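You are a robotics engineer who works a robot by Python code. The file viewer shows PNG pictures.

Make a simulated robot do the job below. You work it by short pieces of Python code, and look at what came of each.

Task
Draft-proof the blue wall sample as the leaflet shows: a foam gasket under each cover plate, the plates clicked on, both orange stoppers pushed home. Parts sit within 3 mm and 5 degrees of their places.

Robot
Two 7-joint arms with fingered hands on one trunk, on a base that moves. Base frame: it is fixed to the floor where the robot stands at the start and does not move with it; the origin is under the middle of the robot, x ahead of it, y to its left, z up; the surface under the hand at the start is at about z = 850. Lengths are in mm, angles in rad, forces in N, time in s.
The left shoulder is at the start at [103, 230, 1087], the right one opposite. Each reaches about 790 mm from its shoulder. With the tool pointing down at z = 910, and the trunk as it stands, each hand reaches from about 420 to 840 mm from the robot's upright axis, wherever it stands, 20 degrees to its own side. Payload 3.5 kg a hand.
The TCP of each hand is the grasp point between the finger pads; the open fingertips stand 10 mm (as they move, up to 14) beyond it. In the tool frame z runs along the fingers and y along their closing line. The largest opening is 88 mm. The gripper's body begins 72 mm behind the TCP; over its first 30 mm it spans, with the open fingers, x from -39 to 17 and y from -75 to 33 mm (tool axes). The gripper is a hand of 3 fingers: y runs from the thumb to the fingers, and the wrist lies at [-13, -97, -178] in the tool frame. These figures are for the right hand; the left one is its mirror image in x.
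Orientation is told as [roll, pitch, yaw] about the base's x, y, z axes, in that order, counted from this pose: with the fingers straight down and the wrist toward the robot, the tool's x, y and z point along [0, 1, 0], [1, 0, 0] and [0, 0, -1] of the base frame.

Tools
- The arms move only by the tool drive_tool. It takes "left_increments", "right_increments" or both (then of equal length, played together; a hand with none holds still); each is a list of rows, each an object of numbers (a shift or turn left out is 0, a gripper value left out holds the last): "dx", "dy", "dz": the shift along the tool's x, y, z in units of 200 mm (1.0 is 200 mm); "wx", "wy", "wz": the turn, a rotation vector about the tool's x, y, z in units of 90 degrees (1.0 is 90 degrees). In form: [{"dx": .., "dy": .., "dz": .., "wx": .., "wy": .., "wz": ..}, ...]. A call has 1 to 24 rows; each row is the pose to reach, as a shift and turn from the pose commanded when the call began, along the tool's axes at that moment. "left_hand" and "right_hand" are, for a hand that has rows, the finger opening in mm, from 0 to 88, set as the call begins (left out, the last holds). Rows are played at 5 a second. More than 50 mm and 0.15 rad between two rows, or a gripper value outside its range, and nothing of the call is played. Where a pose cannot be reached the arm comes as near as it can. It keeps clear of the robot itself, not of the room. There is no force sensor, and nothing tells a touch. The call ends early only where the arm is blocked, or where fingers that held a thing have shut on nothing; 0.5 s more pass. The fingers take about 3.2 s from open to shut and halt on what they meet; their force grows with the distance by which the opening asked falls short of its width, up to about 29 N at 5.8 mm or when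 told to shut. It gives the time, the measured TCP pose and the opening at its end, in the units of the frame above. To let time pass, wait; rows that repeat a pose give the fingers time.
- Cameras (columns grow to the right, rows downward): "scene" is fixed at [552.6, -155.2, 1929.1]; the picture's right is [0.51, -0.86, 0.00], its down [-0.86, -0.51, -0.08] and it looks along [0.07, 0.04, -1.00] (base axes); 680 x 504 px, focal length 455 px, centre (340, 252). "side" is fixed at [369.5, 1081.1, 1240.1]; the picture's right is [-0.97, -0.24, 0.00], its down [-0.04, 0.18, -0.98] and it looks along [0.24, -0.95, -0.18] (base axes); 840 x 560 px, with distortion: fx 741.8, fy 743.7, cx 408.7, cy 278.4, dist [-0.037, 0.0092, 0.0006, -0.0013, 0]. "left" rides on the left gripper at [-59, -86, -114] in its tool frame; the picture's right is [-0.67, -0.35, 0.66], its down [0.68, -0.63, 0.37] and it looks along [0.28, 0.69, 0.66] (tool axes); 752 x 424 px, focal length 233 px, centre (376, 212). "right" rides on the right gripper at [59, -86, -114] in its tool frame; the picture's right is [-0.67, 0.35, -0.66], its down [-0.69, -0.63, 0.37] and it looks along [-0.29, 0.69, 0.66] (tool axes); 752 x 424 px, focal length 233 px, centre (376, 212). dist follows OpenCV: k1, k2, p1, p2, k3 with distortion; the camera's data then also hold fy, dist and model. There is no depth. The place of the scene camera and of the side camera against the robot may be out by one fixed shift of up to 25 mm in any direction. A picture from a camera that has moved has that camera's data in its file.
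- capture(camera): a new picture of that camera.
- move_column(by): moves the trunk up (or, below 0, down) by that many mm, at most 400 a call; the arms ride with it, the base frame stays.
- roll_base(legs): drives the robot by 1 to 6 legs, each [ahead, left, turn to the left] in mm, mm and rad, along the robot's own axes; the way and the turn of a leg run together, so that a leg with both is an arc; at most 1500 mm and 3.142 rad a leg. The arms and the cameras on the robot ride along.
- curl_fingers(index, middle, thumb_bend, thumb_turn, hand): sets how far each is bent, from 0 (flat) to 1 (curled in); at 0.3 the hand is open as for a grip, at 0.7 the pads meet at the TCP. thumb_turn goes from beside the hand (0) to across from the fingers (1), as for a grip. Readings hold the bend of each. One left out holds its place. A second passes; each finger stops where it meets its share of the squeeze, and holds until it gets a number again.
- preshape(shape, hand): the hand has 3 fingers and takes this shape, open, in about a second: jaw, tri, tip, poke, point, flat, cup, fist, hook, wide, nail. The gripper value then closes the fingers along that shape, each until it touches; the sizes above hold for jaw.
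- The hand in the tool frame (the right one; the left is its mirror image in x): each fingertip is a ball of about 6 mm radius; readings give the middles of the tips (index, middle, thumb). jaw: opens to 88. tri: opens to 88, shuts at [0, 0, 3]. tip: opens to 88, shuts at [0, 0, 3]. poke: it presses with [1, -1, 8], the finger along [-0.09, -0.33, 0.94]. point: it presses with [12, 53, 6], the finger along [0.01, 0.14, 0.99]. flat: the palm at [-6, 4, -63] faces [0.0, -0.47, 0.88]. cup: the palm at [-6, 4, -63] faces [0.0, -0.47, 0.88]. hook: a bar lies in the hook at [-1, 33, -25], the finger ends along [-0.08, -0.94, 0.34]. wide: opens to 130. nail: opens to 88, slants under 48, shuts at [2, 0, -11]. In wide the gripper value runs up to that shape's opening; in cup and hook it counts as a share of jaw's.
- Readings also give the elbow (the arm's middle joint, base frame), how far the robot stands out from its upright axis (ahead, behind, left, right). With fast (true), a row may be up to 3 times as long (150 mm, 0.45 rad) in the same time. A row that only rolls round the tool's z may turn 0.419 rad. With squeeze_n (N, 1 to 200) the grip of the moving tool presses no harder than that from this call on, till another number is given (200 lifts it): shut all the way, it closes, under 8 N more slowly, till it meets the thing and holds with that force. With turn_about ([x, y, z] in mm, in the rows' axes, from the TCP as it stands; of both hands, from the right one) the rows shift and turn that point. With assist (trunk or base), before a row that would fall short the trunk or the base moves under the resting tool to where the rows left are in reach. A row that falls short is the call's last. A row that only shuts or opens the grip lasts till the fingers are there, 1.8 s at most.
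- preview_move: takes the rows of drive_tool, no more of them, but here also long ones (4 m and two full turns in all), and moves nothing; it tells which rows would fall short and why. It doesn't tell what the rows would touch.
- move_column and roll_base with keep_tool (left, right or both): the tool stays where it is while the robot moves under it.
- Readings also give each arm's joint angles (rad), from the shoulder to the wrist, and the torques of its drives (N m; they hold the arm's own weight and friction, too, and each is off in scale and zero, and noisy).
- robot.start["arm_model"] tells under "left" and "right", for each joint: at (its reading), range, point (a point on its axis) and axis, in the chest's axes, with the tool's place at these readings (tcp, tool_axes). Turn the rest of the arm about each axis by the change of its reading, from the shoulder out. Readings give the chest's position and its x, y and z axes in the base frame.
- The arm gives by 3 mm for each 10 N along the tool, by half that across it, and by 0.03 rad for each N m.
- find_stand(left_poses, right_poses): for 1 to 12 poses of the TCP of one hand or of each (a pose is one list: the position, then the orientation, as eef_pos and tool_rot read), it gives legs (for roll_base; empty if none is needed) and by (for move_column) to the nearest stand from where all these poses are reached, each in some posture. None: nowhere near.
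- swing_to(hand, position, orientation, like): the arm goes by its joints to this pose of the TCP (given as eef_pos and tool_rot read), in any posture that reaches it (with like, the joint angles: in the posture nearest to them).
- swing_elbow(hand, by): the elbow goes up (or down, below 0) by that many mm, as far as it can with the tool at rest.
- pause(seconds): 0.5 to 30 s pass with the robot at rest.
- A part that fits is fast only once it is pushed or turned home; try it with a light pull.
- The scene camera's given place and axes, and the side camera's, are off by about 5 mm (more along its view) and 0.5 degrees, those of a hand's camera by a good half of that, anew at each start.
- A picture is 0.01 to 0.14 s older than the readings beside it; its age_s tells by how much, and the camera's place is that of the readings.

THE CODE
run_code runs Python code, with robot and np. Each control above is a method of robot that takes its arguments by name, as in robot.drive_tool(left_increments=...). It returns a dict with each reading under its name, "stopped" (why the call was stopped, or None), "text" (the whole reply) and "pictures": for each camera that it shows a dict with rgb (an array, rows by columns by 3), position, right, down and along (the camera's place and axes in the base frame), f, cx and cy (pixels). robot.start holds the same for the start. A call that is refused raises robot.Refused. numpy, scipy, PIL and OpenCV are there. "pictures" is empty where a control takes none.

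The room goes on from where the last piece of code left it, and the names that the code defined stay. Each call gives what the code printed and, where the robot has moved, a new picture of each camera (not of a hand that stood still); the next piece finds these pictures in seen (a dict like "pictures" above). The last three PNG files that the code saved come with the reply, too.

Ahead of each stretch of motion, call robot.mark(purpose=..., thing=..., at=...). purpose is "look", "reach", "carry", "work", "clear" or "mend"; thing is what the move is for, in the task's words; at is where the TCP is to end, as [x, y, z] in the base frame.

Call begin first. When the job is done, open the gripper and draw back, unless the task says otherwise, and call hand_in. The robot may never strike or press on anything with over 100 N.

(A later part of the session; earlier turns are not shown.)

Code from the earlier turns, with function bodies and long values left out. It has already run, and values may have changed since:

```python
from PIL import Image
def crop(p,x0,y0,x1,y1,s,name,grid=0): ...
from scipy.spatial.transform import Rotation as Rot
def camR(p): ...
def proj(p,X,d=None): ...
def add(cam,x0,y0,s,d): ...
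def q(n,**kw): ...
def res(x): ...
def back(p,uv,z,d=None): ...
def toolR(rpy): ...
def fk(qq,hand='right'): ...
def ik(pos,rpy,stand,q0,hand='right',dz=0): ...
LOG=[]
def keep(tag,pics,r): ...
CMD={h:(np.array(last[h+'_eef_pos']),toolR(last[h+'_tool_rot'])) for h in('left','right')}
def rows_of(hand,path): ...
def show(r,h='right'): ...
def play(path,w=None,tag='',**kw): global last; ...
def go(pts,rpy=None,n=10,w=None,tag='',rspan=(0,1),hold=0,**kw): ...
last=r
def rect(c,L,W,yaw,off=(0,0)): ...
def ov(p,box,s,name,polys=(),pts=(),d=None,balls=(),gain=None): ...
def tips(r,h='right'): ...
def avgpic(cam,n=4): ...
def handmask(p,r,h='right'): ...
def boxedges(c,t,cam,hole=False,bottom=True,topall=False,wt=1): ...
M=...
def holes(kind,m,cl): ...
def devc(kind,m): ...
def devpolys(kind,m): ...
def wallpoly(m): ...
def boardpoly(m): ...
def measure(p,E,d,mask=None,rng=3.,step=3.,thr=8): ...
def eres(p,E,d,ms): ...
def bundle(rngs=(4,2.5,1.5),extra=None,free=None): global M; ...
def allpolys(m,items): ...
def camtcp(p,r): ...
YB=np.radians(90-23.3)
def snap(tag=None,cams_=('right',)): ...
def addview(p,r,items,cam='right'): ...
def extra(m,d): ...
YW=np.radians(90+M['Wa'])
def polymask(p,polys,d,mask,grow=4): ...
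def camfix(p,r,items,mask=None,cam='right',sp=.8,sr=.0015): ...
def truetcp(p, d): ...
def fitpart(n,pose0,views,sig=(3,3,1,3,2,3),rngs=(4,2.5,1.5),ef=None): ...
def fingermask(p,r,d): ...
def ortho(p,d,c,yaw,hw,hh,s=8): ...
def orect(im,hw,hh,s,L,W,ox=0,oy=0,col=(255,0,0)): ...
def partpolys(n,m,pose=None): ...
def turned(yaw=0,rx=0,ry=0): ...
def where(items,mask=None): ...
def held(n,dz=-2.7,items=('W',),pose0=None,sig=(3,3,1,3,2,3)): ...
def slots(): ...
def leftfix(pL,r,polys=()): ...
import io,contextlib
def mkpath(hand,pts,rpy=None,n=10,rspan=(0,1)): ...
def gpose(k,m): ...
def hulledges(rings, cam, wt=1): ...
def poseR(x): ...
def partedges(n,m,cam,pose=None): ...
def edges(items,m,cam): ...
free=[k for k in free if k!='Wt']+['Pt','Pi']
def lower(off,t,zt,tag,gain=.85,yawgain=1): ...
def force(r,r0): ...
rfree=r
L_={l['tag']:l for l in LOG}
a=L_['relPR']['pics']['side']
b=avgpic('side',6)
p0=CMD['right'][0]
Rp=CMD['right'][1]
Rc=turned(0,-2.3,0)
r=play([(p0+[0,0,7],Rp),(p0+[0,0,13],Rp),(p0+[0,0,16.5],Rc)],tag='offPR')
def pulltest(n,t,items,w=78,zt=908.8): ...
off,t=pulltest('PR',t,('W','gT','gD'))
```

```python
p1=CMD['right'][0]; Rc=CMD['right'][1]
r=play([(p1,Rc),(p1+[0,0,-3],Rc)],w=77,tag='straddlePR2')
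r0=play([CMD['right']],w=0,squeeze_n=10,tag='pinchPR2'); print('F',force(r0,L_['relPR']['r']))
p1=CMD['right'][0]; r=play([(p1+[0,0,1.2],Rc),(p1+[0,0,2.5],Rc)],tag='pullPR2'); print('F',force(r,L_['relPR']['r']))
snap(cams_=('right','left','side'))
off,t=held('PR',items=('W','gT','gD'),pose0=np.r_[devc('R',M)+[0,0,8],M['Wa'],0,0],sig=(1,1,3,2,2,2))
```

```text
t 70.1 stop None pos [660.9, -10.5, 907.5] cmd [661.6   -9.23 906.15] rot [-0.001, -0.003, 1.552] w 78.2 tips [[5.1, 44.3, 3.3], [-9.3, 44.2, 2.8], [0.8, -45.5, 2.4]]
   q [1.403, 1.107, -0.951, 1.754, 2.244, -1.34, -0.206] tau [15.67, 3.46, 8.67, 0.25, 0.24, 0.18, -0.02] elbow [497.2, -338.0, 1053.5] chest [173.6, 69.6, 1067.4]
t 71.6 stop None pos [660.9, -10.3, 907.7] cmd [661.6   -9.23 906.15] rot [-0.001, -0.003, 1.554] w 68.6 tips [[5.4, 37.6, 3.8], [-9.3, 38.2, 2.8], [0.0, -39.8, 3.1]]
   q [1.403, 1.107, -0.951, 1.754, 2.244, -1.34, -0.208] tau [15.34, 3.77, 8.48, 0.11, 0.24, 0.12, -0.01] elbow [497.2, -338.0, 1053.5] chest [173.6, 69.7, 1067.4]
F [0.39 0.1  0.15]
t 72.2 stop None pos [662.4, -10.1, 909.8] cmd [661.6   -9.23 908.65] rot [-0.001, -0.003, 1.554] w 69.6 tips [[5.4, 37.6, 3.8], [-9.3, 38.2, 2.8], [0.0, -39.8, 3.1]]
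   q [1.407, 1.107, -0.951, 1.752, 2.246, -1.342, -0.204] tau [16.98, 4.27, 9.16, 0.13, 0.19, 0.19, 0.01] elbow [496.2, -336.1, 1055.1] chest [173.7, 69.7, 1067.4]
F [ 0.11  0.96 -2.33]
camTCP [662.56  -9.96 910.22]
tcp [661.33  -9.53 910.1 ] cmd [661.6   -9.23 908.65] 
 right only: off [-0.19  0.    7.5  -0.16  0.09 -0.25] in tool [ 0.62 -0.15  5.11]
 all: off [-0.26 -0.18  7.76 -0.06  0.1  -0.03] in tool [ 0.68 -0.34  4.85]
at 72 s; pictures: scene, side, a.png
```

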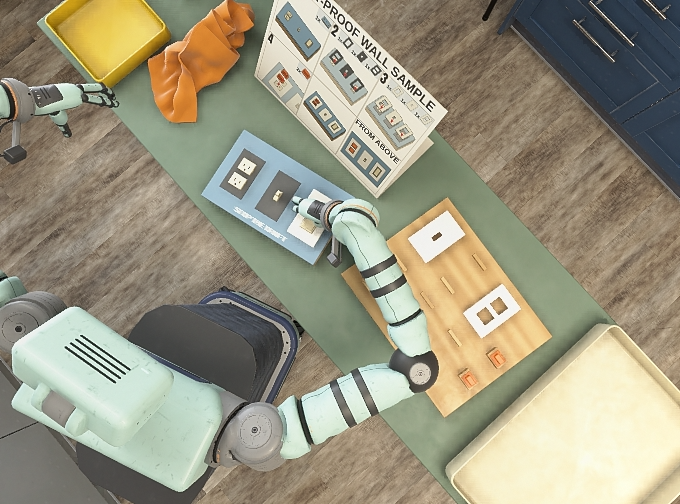

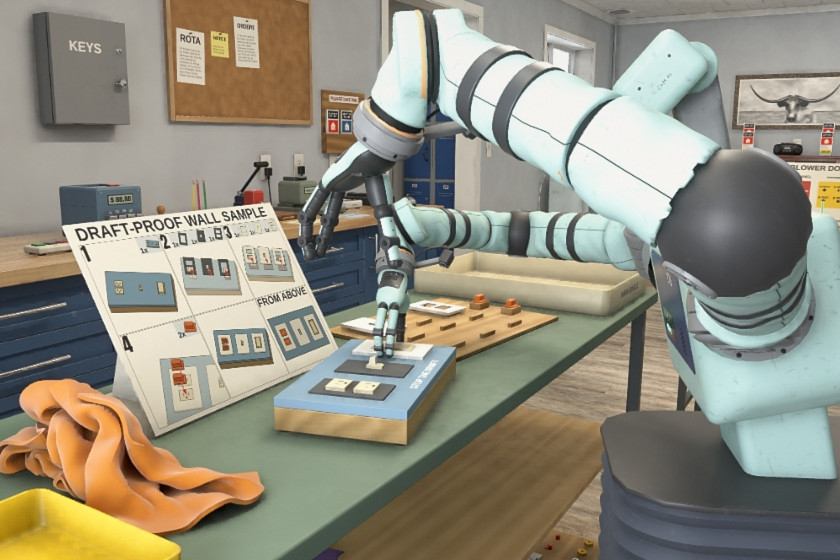

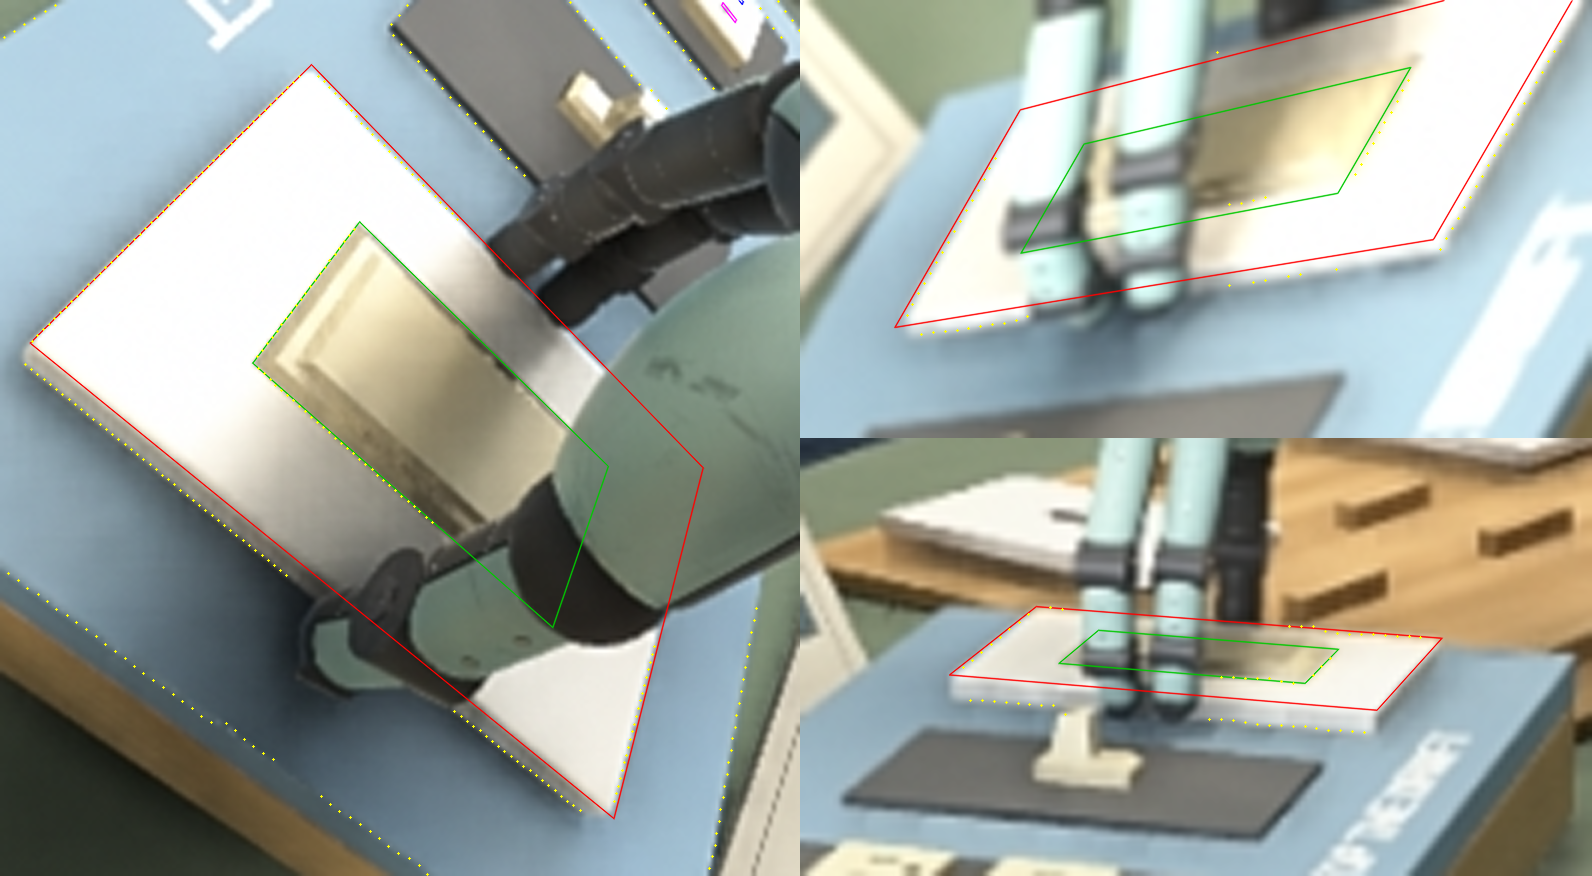

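```python
PP={'R':np.r_[devc('R',M),M['Wa'],0,0]+[-.16,.05,7.35,-.15,.2,-.3]}
robot.mark(purpose='clear',thing='cover plate for the rocker switch',at=[661,-10,935])
p0=CMD['right'][0]; r=play([(p0,CMD['right'][1])],w=82,tag='openPR')
g=np.array([M['PTx'],M['PTy'],0])
robot.mark(purpose='reach',thing='cover plate for the toggle switch',at=[float(g[0]),float(g[1]),873])
path=mkpath('right',[p0+[0,0,28],[700,-150,945],g+[-6,12,915],g+[-.3,1.6,890],g+[-.3,1.6,869.3]],[0,0,YB],15,(.2,.8))
pv=robot.preview_move(right_increments=rows_of('right',path)); assert 'every row' in pv['text'],pv['text']
r=play(path,tag='atPT')
p=snap(cams_=('right','left','side','scene')); t,T,d=where(['B','PT','W'])
tgt=np.array([M['PTx'],M['PTy'],M['Pz']+1.1]); print(t-tgt,T.T@(t-tgt))
ov(p,(220,130,500,400),4,'a.png',allpolys(M,['PT']),d=d)
```

```text
t 73.7 stop None pos [662.5, -10.2, 910.3] cmd [661.6   -9.23 908.65] rot [-0.001, -0.003, 1.554] w 80.4 tips [[4.7, 46.9, 2.9], [-8.9, 47.6, 3.6], [-0.3, -48.2, 2.3]]
   q [1.408, 1.107, -0.951, 1.752, 2.246, -1.344, -0.204] tau [15.74, 3.57, 8.55, 0.07, 0.26, 0.15, -0.01] elbow [496.2, -336.1, 1055.1] chest [173.5, 69.6, 1067.4]
t 77.8 stop None pos [771.6, -270.1, 872.1] cmd [ 772.79 -270.06  869.3 ] rot [0.004, 0.003, 1.165] w 80.7 tips [[4.7, 46.9, 2.9], [-8.9, 47.6, 3.6], [-0.3, -48.2, 2.3]]
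   q [1.239, 1.276, -0.876, 1.086, 2.487, -1.491, -0.656] tau [15.6, 5.91, 7.57, 0.06, 0.5, 0.07, -0.01] elbow [455.4, -380.9, 1048.6] chest [172.8, 68.5, 1068.6]
camTCP [ 773.   -270.41  873.21]
true tcp [ 771.74 -269.93  872.77] cmd [ 772.79 -270.06  869.3 ] rpy [ 0.21  0.29 66.82]
[-1.36  1.73 -0.13] [1.93 1.06 0.13]
at 78 s; pictures: scene, right, side, a.png
```

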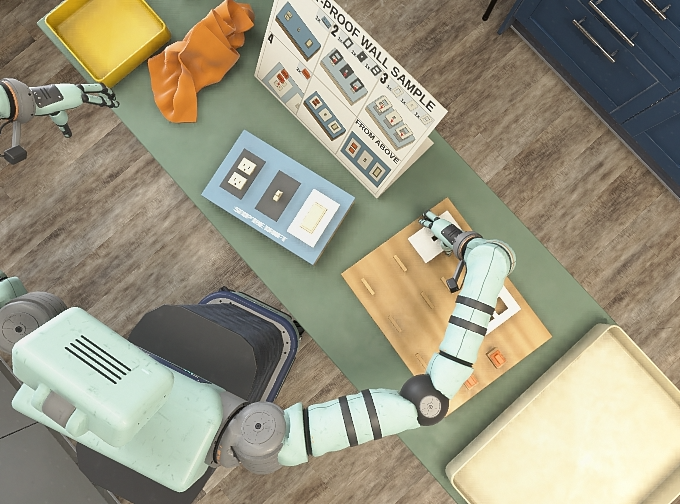

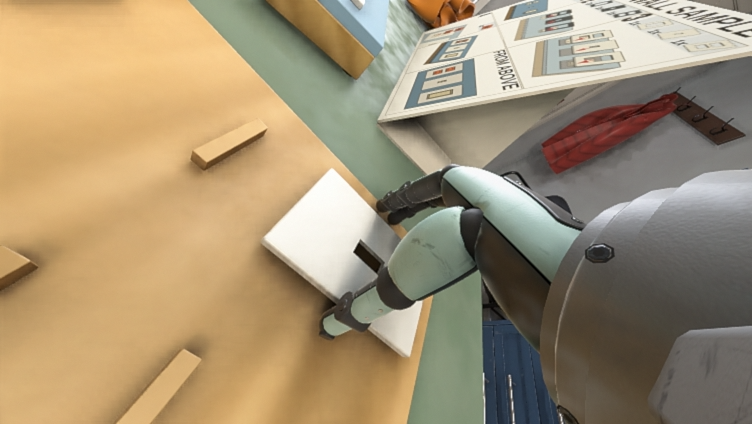

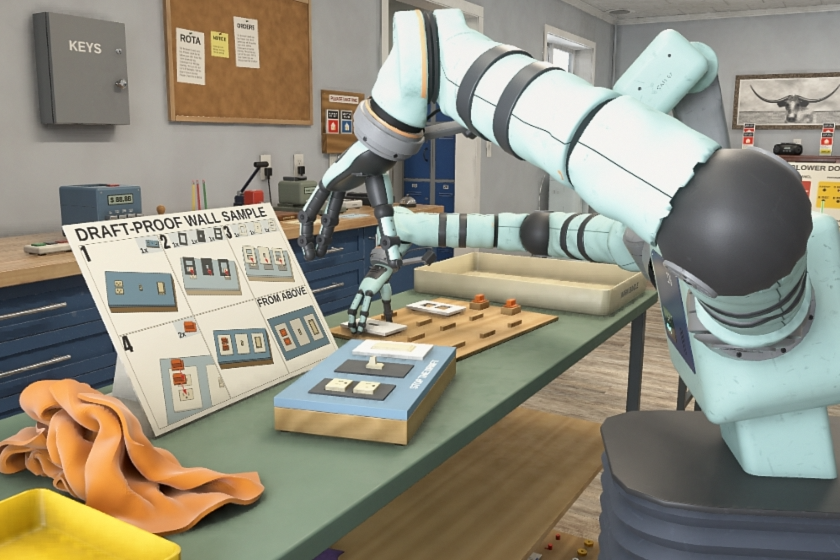

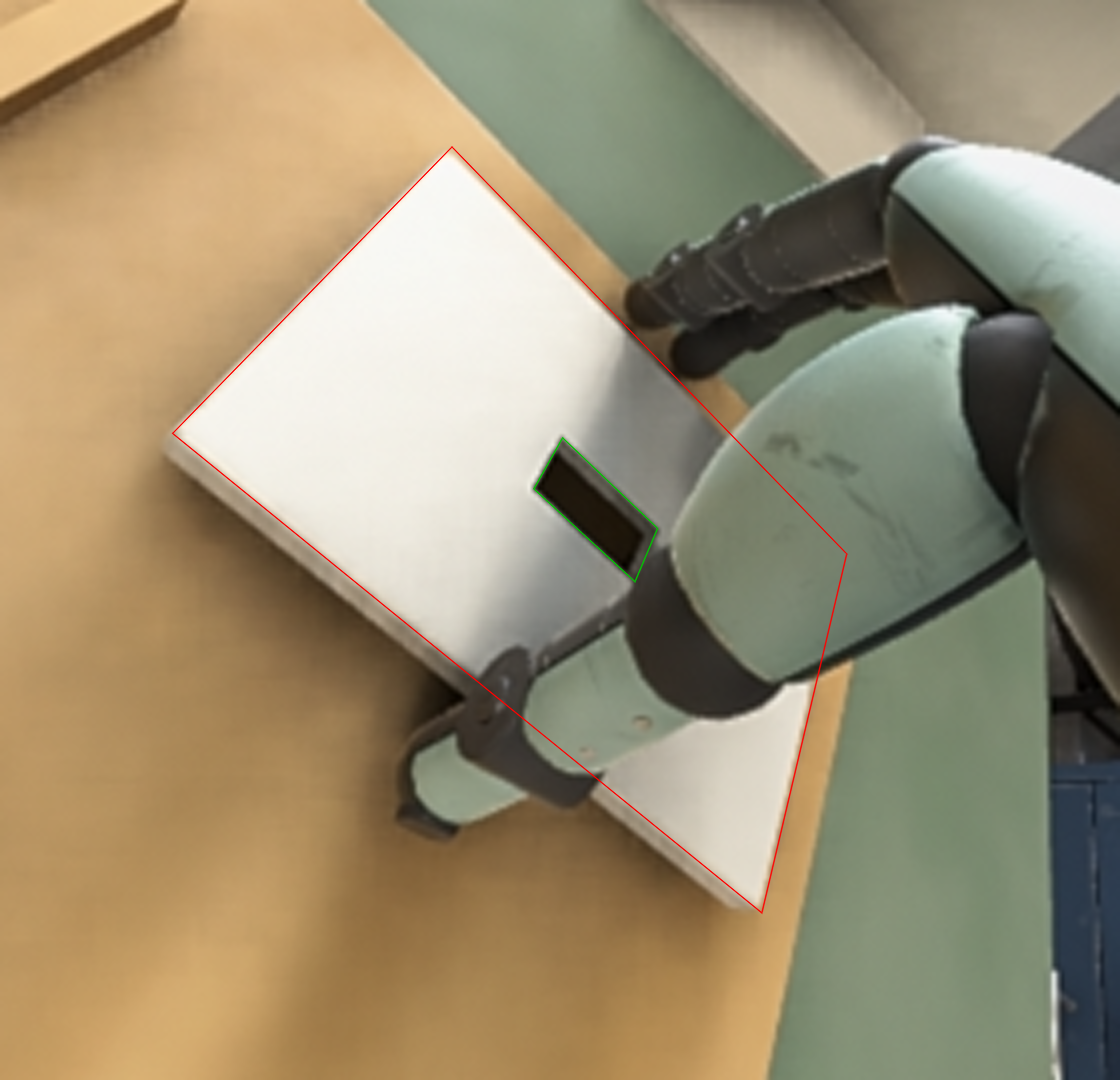

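```python
addview(p,last,['B','PT','W'])
with contextlib.redirect_stdout(io.StringIO()): bundle((2,1.5),extra,free)
print({k:round(float(M[k]),2) for k in('Wx','Wy','Wz','Wa','Gz','Pz','gz','PL','PW','Pt','Pi','PThL','PThW')})
PP={'R':np.r_[devc('R',M),M['Wa'],0,0]+[-.16,.05,7.35,-.15,.2,-.3]}
r=play([CMD['right']],w=0,squeeze_n=9,tag='gripPT')
assert 63<r['right_gripper_width']<71
c=devc('T',M)
robot.mark(purpose='carry',thing='cover plate for the toggle switch',at=[float(c[0]),float(c[1]),909])
p0=CMD['right'][0]
r=go([p0+[0,0,24],[700,-185,932],[c[0]+2,c[1]-70,946],[c[0]-1.8,c[1]+.2,929]],[0,0,YW+.008],n=18,rspan=(.12,.85),tag='hoverPT')
p=snap(cams_=('right','left','side')); off,t=held('PT',dz=-1,items=('W','gD'))
```

```text
{'Wx': 662.8, 'Wy': 85.28, 'Wz': 897.57, 'Wa': -1.1, 'Gz': 870.89, 'Pz': 871.81, 'gz': 3.14, 'PL': 113.97, 'PW': 70.17, 'Pt': 6.34, 'Pi': 0.82, 'PThL': 24.14, 'PThW': 11.4}
t 79.3 stop None pos [771.7, -270.0, 872.2] cmd [ 772.79 -270.06  869.3 ] rot [0.004, 0.003, 1.165] w 69.6 tips [[5.3, 40.2, 3.5], [-8.8, 40.6, 2.4], [0.0, -37.6, 3.6]]
   q [1.239, 1.274, -0.876, 1.084, 2.487, -1.491, -0.656] tau [15.25, 5.96, 7.39, 0.1, 0.42, 0.09, -0.02] elbow [455.4, -380.9, 1048.6] chest [172.8, 68.5, 1068.6]
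t 83.9 stop None pos [660.1, 84.4, 930.5] cmd [661.    85.48 929.  ] rot [-0.003, 0.002, 1.56] w 68.6 tips [[5.3, 40.2, 3.5], [-8.8, 40.6, 2.4], [0.0, -37.6, 3.6]]
   q [1.587, 0.878, -1.044, 1.651, 2.159, -1.326, -0.035] tau [17.31, 3.26, 8.96, 0.22, 0.22, 0.2, -0.01] elbow [536.2, -263.5, 1067.2] chest [172.8, 69.1, 1067.6]
camTCP [659.86  85.63 930.11]
tcp [659.92  85.41 931.06] cmd [661.    85.48 929.  ] 
 right only: off [-0.99  2.25 32.36 -0.09 -0.04 -1.31] in tool [-1.86  2.14  1.13]
 all: off [-1.03  2.24 32.4  -0.16  0.24 -1.51] in tool [-1.81  2.13  1.09]
at 84 s; pictures: scene, right, side, a.png
```

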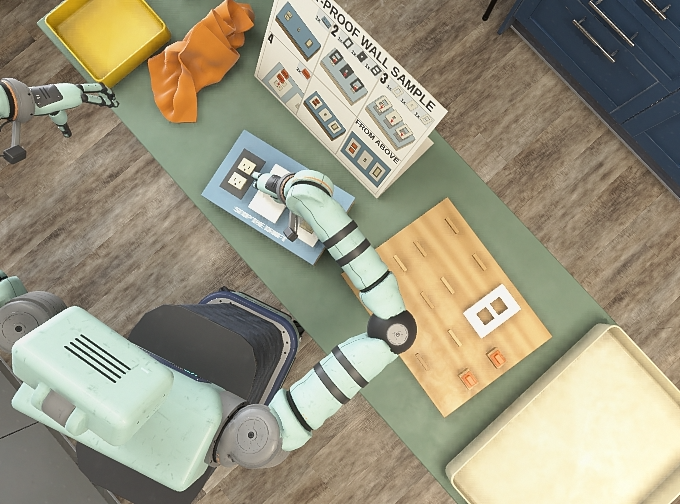

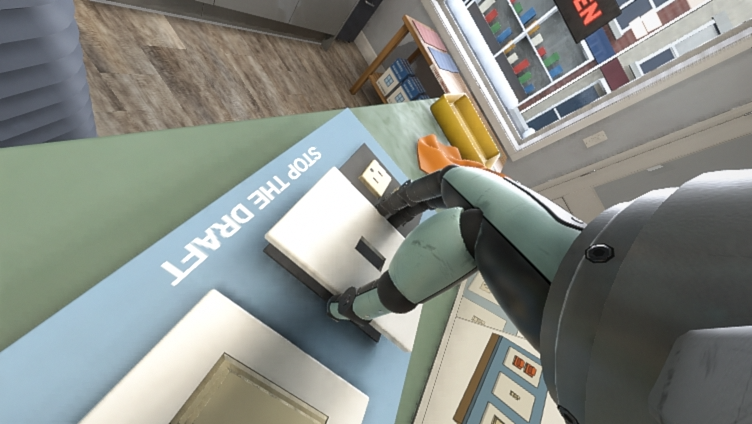

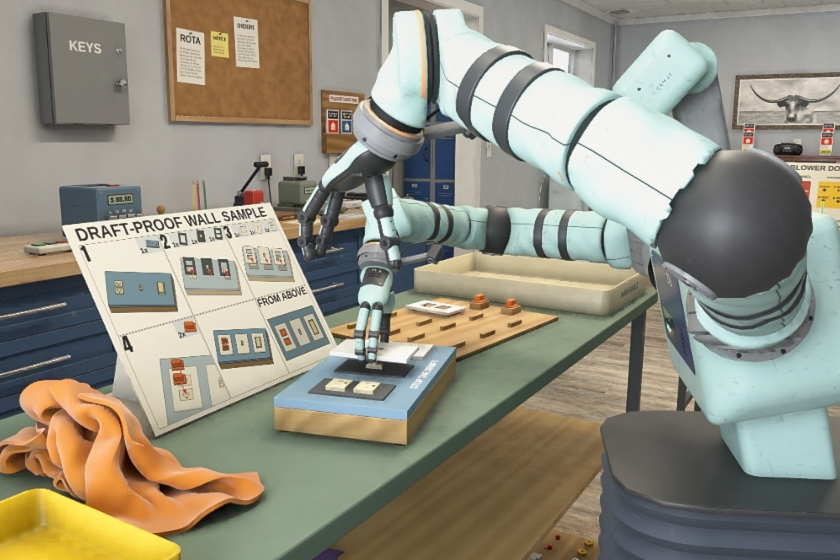

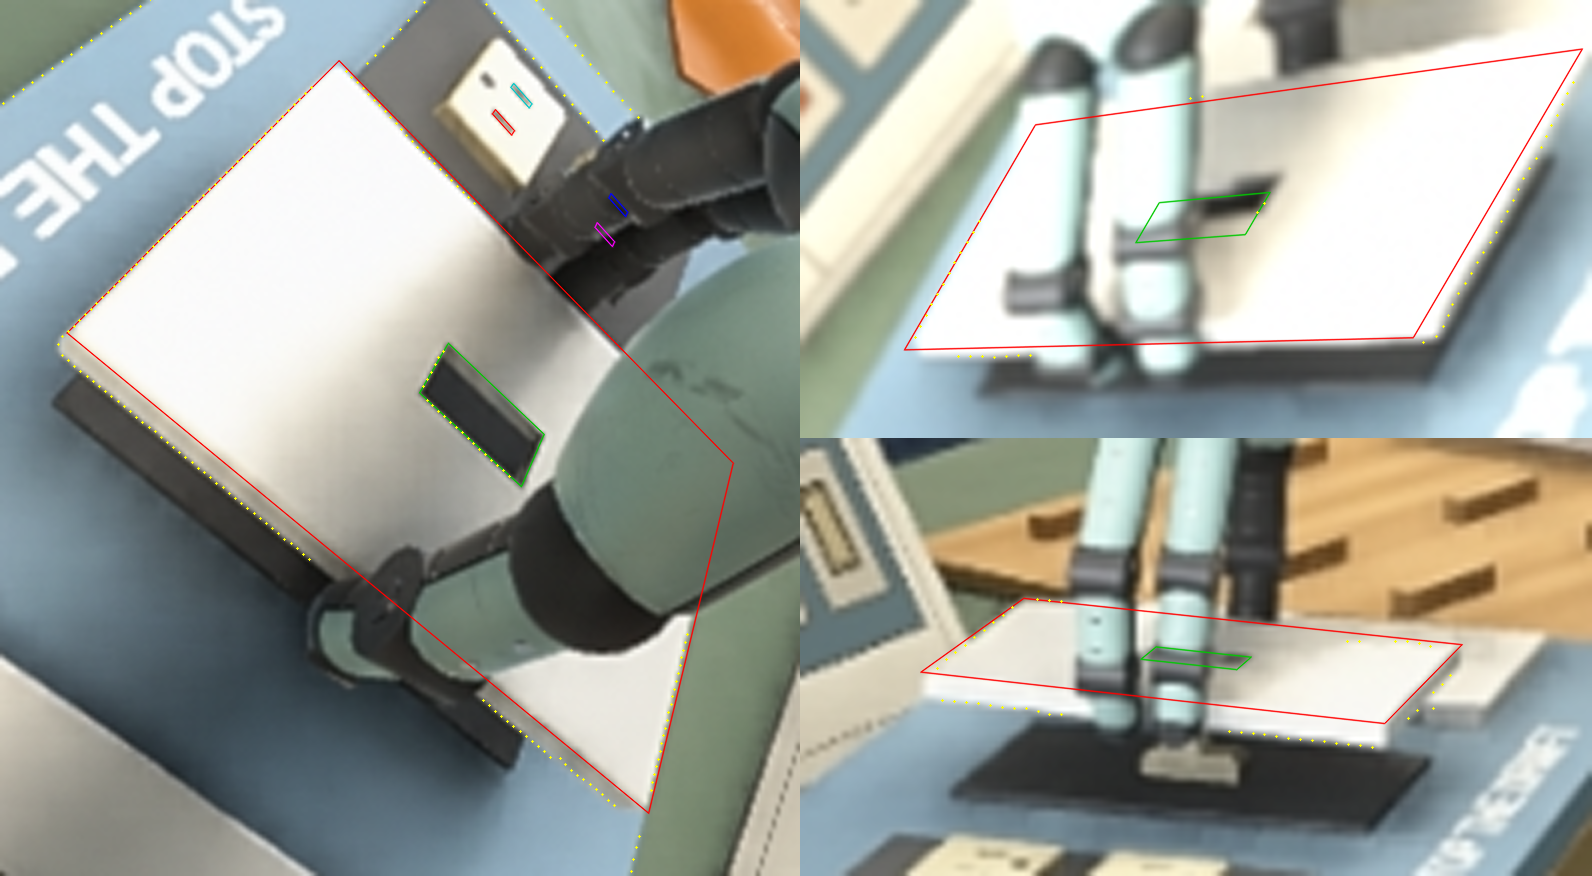

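```python
p0=CMD['right'][0]; dxy=np.array([.8,-1.8,0]); Rc=turned(.1,0,1.0)
r=play([(p0+dxy+[0,0,z],Rc) for z in(-3,-8,-12.5,-15.5)],tag='midPT')
p=snap(cams_=('right','left','side')); off,t=held('PT',dz=-1,items=('W','gD','pR'),pose0=np.r_[devc('T',M)+[0,0,17],M['Wa'],0,0])
import shutil; shutil.copy('a.png','b.png')
if np.abs(off[:2]).max()<1.5:
    r=lower(off,t,909,'downPT'); print(force(r,LOG[-2]['r']))
    p=snap(cams_=('right','left','side')); off,t=held('PT',items=('W','gD','pR'),pose0=np.r_[devc('T',M)+[0,0,10.5],M['Wa'],0,0])
```

```text
t 85.1 stop None pos [660.5, 83.5, 915.5] cmd [661.8   83.68 913.5 ] rot [0.016, 0.004, 1.561] w 68.6 tips [[5.3, 40.2, 3.5], [-8.8, 40.6, 2.4], [0.0, -37.6, 3.6]]
   q [1.56, 0.864, -1.049, 1.632, 2.155, -1.321, -0.056] tau [17.35, 2.69, 8.73, 0.04, 0.17, 0.23, -0.02] elbow [535.3, -265.9, 1059.9] chest [172.9, 69.1, 1067.6]
camTCP [661.    83.58 915.73]
tcp [661.25  84.09 915.75] cmd [661.8   83.68 913.5 ] 
 right only: off [ 0.31  0.83 17.05 -0.14 -0.43  0.05] in tool [-1.85  2.05  1.08]
 all: off [ 0.28  0.85 17.05 -0.18 -0.23 -0.09] in tool [-1.82  2.07  1.09]
t 86.3 stop None pos [660.5, 82.5, 908.8] cmd [661.55  82.96 906.75] rot [0.016, 0.004, 1.561] w 66.8 tips [[5.3, 40.2, 3.5], [-8.8, 40.6, 2.4], [0.0, -37.6, 3.6]]
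   q [1.546, 0.866, -1.051, 1.637, 2.142, -1.311, -0.063] tau [17.06, 3.16, 8.7, 0.1, 0.26, 0.12, -0.03] elbow [536.1, -264.5, 1055.2] chest [172.8, 69.1, 1067.6]
[ 0.63  0.96 -0.32]
camTCP [661.7   82.38 909.23]
tcp [660.75  82.95 909.54] cmd [661.55  82.96 906.75] 
 right only: off [ 0.03 -0.09 10.82 -0.68  0.08  1.46] in tool [-2.07  2.27  1.1 ]
 all: off [-0.06 -0.42 11.26 -0.52 -0.28  1.91] in tool [-1.97  1.94  0.67]
at 86 s; pictures: scene, right, side, b.png, a.png
```

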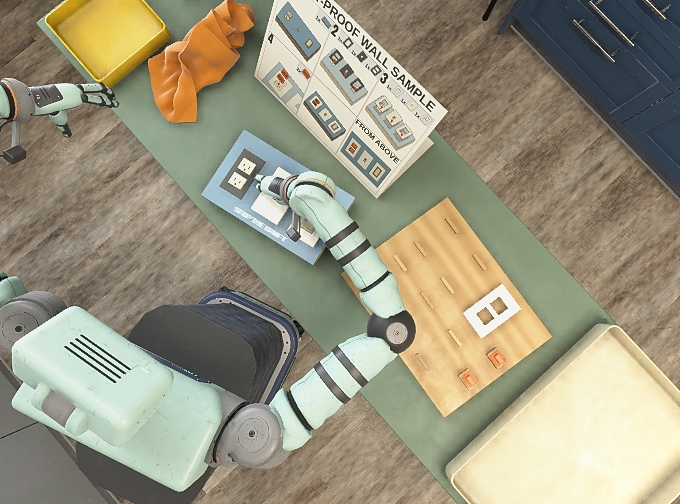

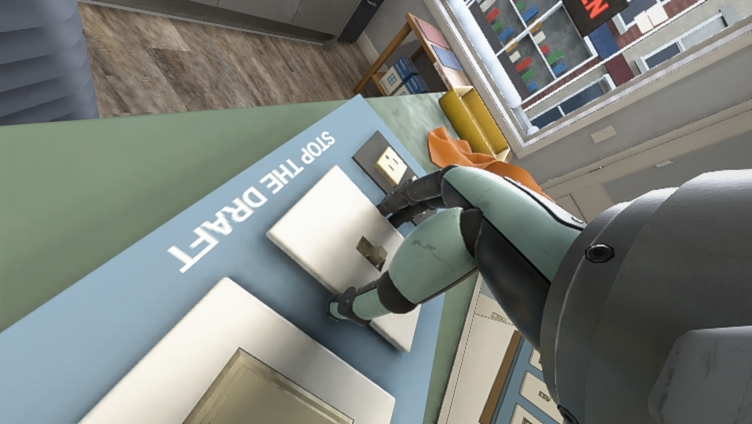

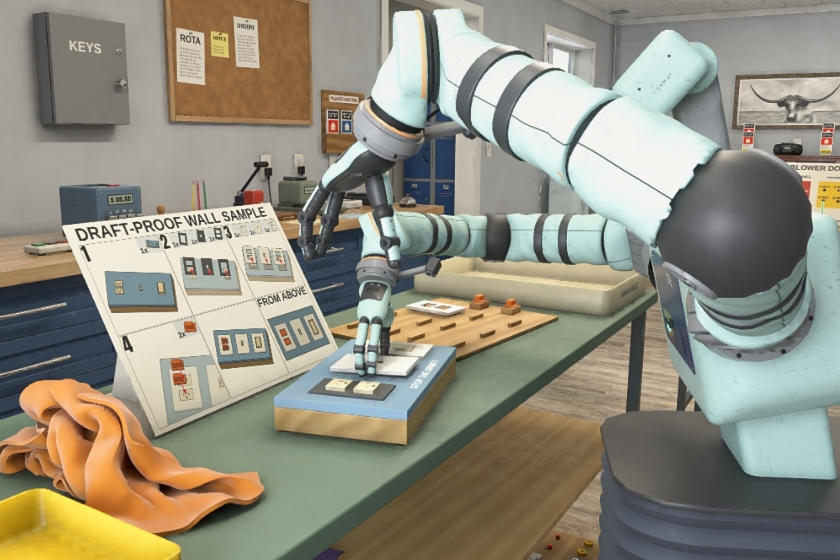

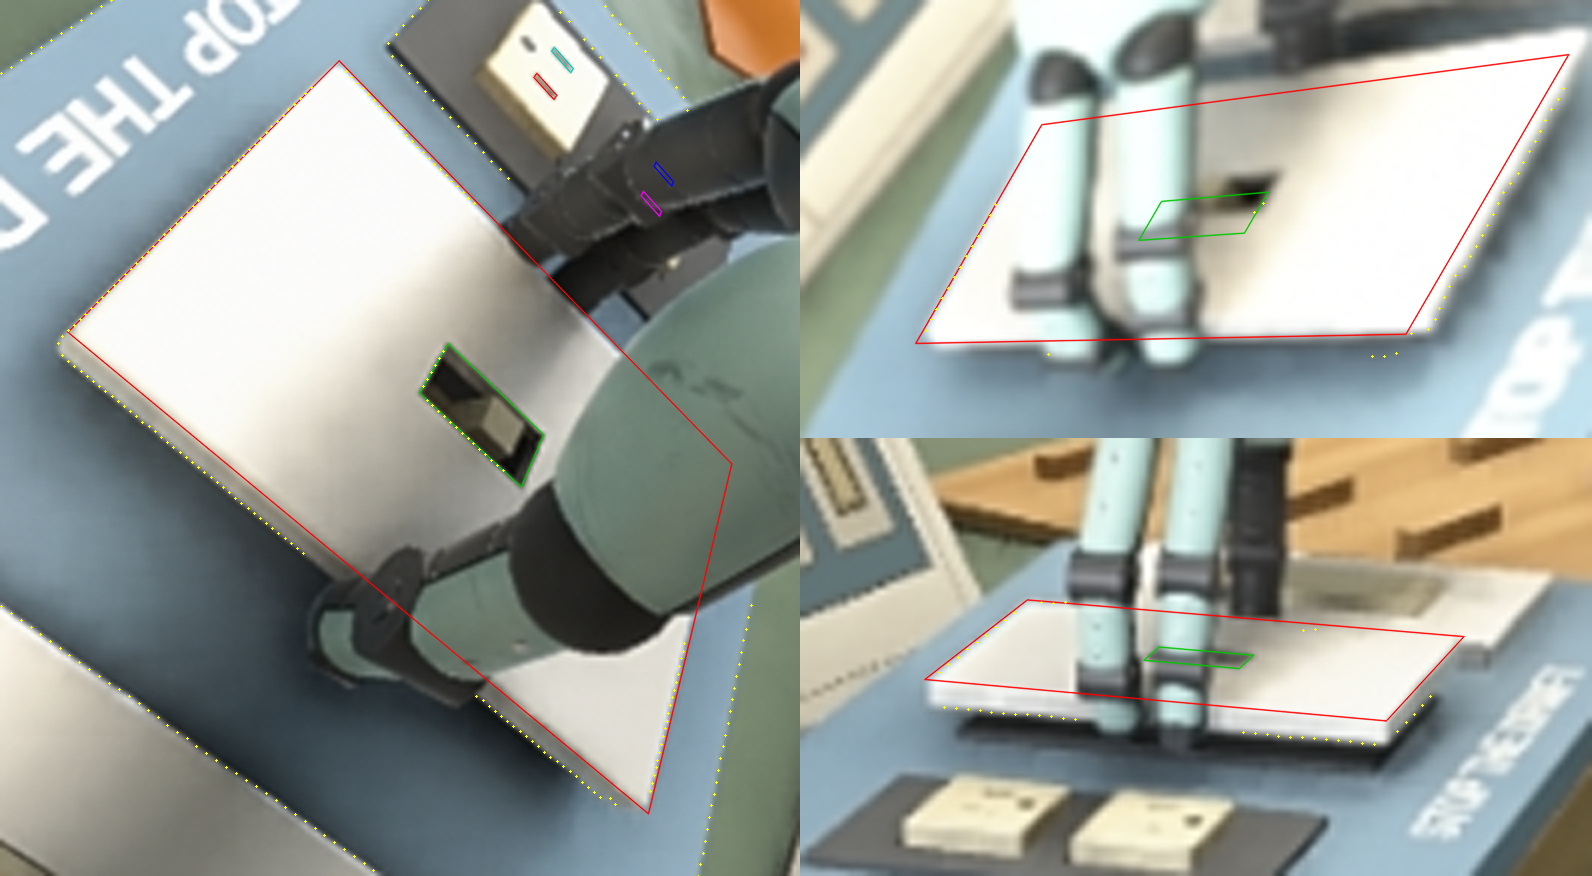

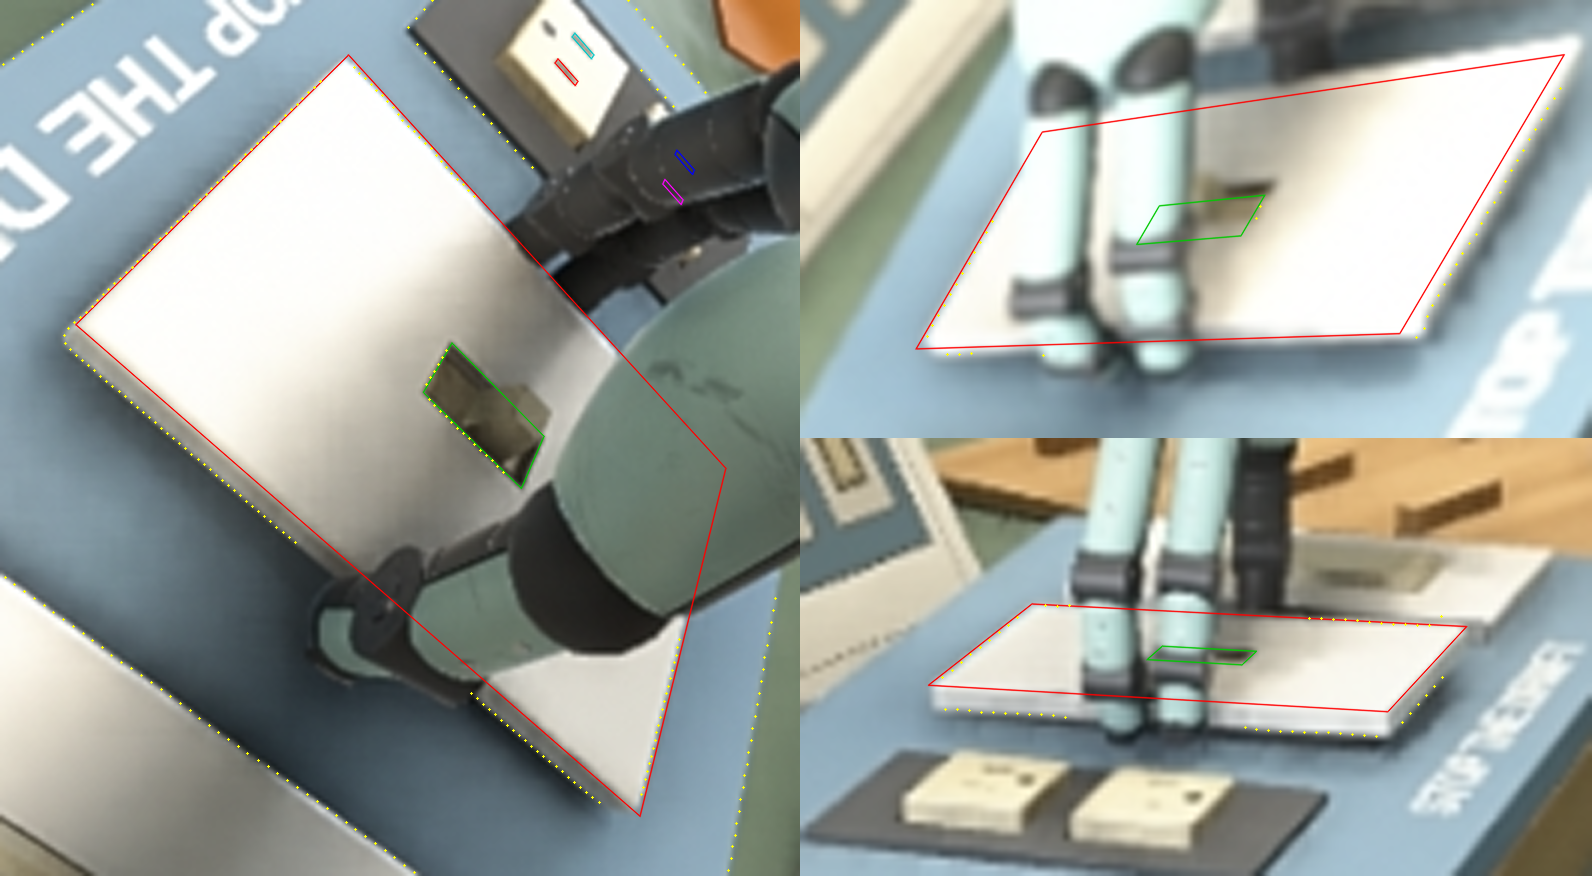

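```python
r=play([(CMD['right'][0]+[0,0,-.6],CMD['right'][1])]*2,w=78,tag='relPT')
p=snap(cams_=('right','left','side'))
off,t=held('PT',items=('W','gD','pR'),pose0=np.r_[devc('T',M)+[0,0,8.6],M['Wa'],0,0],sig=(1,1,3,2,2,2))
```

```text
t 87.6 stop None pos [660.1, 82.5, 908.4] cmd [661.55  82.96 906.15] rot [0.016, 0.004, 1.561] w 76.9 tips [[5.4, 44.2, 3.3], [-9.5, 46.9, 3.0], [0.4, -44.6, 2.4]]
   q [1.543, 0.866, -1.051, 1.639, 2.142, -1.309, -0.063] tau [16.88, 2.64, 8.11, 0.2, 0.17, 0.14, -0.02] elbow [532.5, -265.1, 1053.7] chest [172.6, 69.0, 1067.7]
camTCP [661.3   82.18 908.73]
tcp [660.28  82.89 909.09] cmd [661.55  82.96 906.15] 
 right only: off [ 0.05  0.13  8.27  0.43  0.46 -0.61] in tool [-2.58  2.56  3.2 ]
 all: off [-0.03 -0.18  8.7   0.67  0.09 -0.08] in tool [-2.5   2.24  2.76]
at 88 s; pictures: scene, right, side, a.png
```

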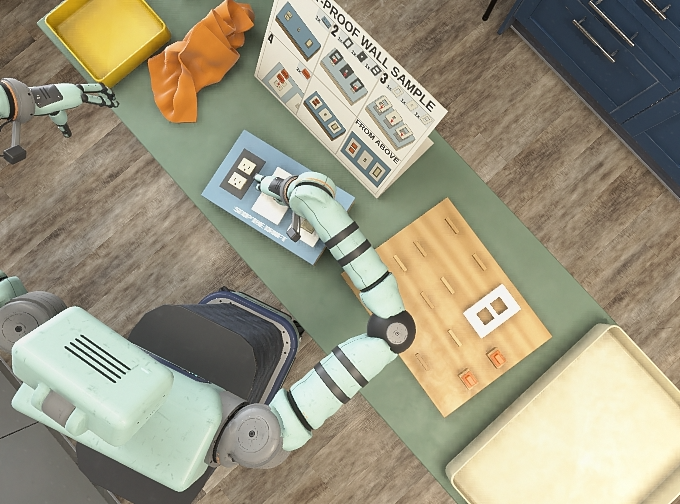

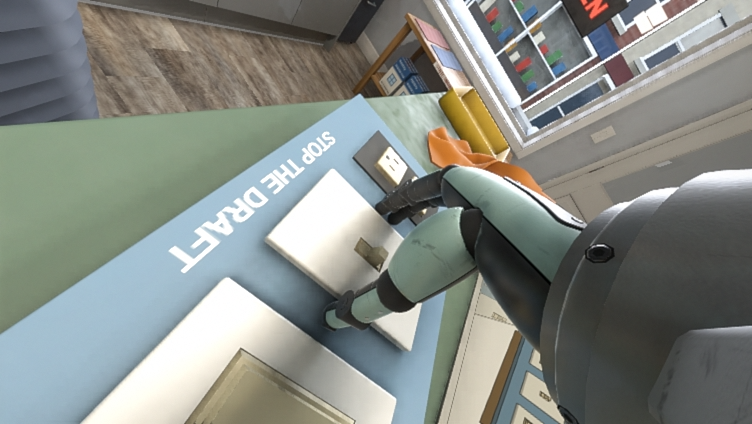

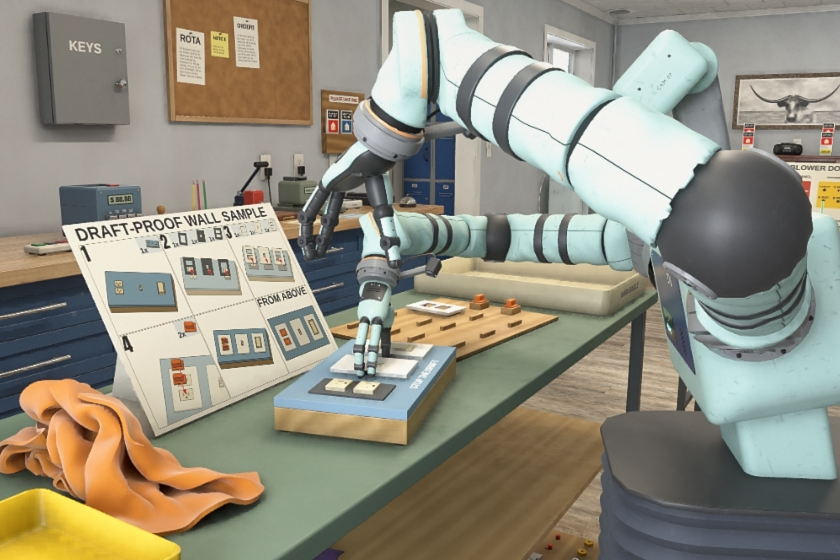

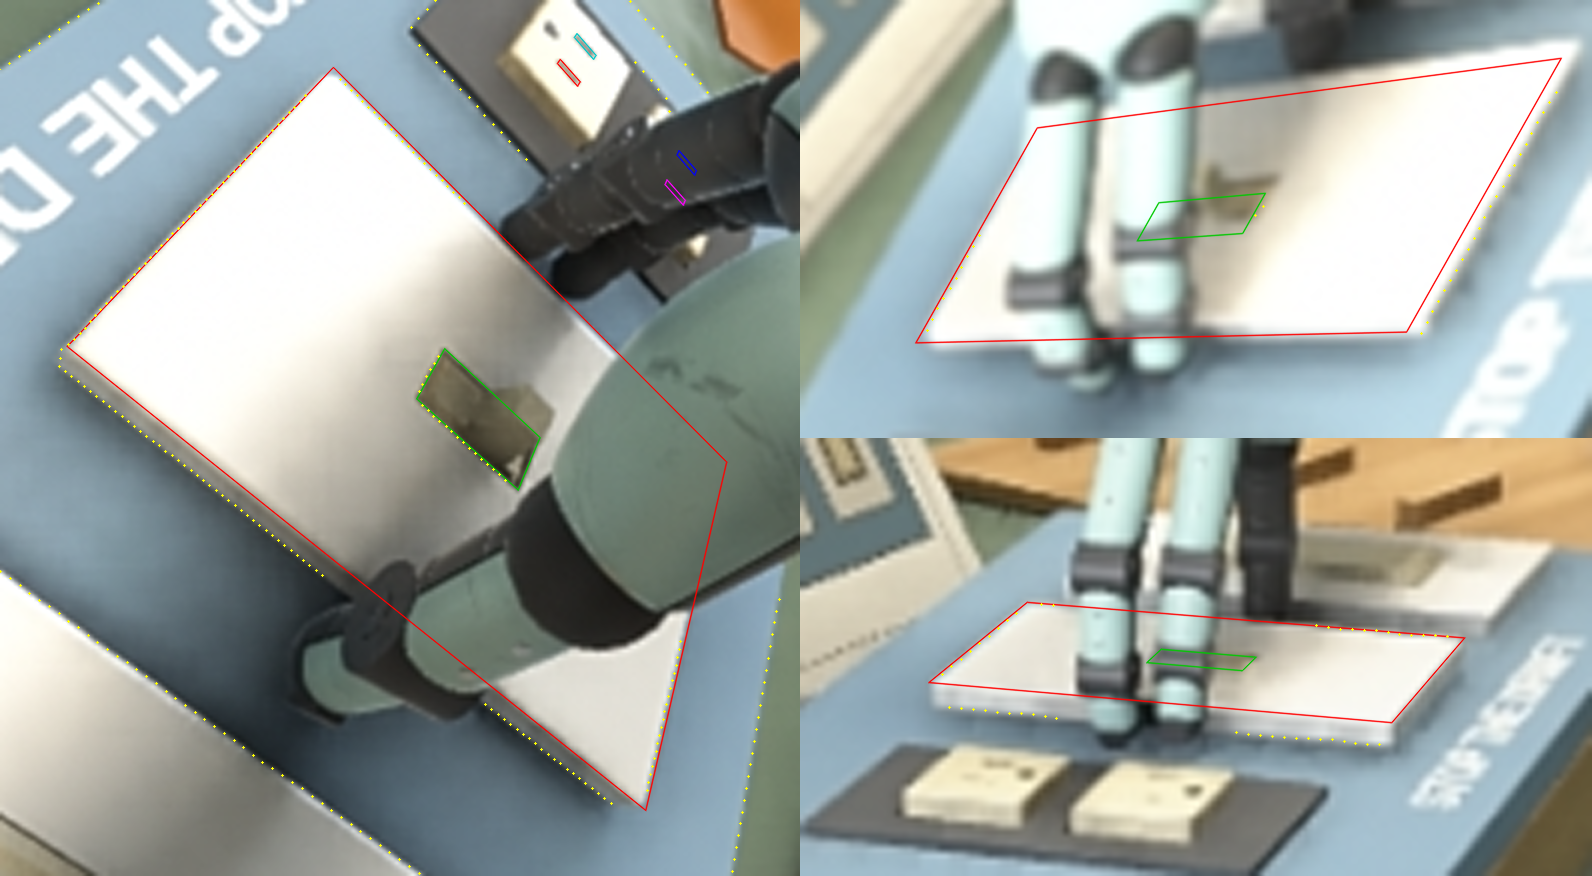

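```python
def press(n,t,items,level=(0,0,0),w=41):
    c=devc(n[1],M); p0=CMD['right'][0]; sh=np.r_[c[:2]-t[:2]+[-.3,-.8],0]; Rl=turned(*level)
    Rp=Rot.from_euler('x',3,degrees=True).as_matrix()@Rl
    top=p0+sh+[0,0,922-t[2]]
    play([(p0+[0,0,7],Rl),(top,Rp)],tag='up'+n)
    rf=play([CMD['right']],w=w,squeeze_n=200,tag='narrow'+n)
    tp=tips(rf)-c; print(tp); assert (np.abs(tp[:,1])>22.5).all() and (np.abs(tp[:,1])<31).all()
    r=play([(top+[0,0,z],Rp) for z in(-3,-6,-9,-12,-14.5,-17.3)],tag='press'+n); print('F',force(r,rf))
    snap(cams_=('right','left','side')); held(n,items=items,pose0=np.r_[c+[0,0,7.5],M['Wa'],0,0],sig=(1,1,3,2,2,2))
    r=play([(top+[0,0,-10],Rp),(top+[0,0,-4],Rp),(top+[0,0,-1],Rl)],tag='off'+n)
    snap(cams_=('right','left','side')); return held(n,items=items,pose0=np.r_[c+[0,0,7.5],M['Wa'],0,0],sig=(1,1,3,2,2,2))
c=devc('T',M); robot.mark(purpose='work',thing='cover plate for the toggle switch',at=[float(c[0]),float(c[1]),915])
off,t=press('PT',t,('W','gD','pR'),level=(0,0,-1))
```

```text
t 88.6 stop None pos [663.2, 83.5, 920.8] cmd [663.76  84.55 919.07] rot [0.002, -0.048, 1.561] w 78.1 tips [[4.4, 44.8, 3.1], [-8.4, 44.9, 3.5], [-0.1, -45.5, 2.8]]
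   q [1.532, 0.883, -1.014, 1.653, 2.149, -1.285, -0.087] tau [17.67, 2.86, 8.57, 0.26, 0.2, 0.18, 0.0] elbow [534.6, -269.6, 1052.0] chest [172.9, 69.1, 1067.6]
t 89.7 stop None pos [663.1, 83.5, 920.8] cmd [663.76  84.55 919.07] rot [0.002, -0.048, 1.563] w 37.9 tips [[4.4, 23.6, 3.7], [-9.5, 26.2, 1.9], [-0.3, -23.9, 1.9]]
   q [1.532, 0.883, -1.014, 1.653, 2.149, -1.285, -0.087] tau [17.38, 3.06, 8.64, 0.22, 0.22, 0.2, -0.02] elbow [534.6, -269.6, 1052.0] chest [172.8, 69.1, 1067.6]
[[ -3.92  22.    20.67]
 [ 10.01  24.41  22.57]
 [  0.42 -25.56  20.18]]
Traceback (most recent call last):
  File "code48", line 14, in <module>
    off,t=press('PT',t,('W','gD','pR'),level=(0,0,-1))
          ~~~~~^^^^^^^^^^^^^^^^^^^^^^^^^^^^^^^^^^^^^^^
  File "code48", line 8, in press
    tp=tips(rf)-c; print(tp); assert (np.abs(tp[:,1])>22.5).all() and (np.abs(tp[:,1])<31).all()
                                     ^^^^^^^^^^^^^^^^^^^^^^^^^^^^^^^^^^^^^^^^^^^^^^^^^^^^^^^^^^^
AssertionError
at 90 s; pictures: scene, right, side
```

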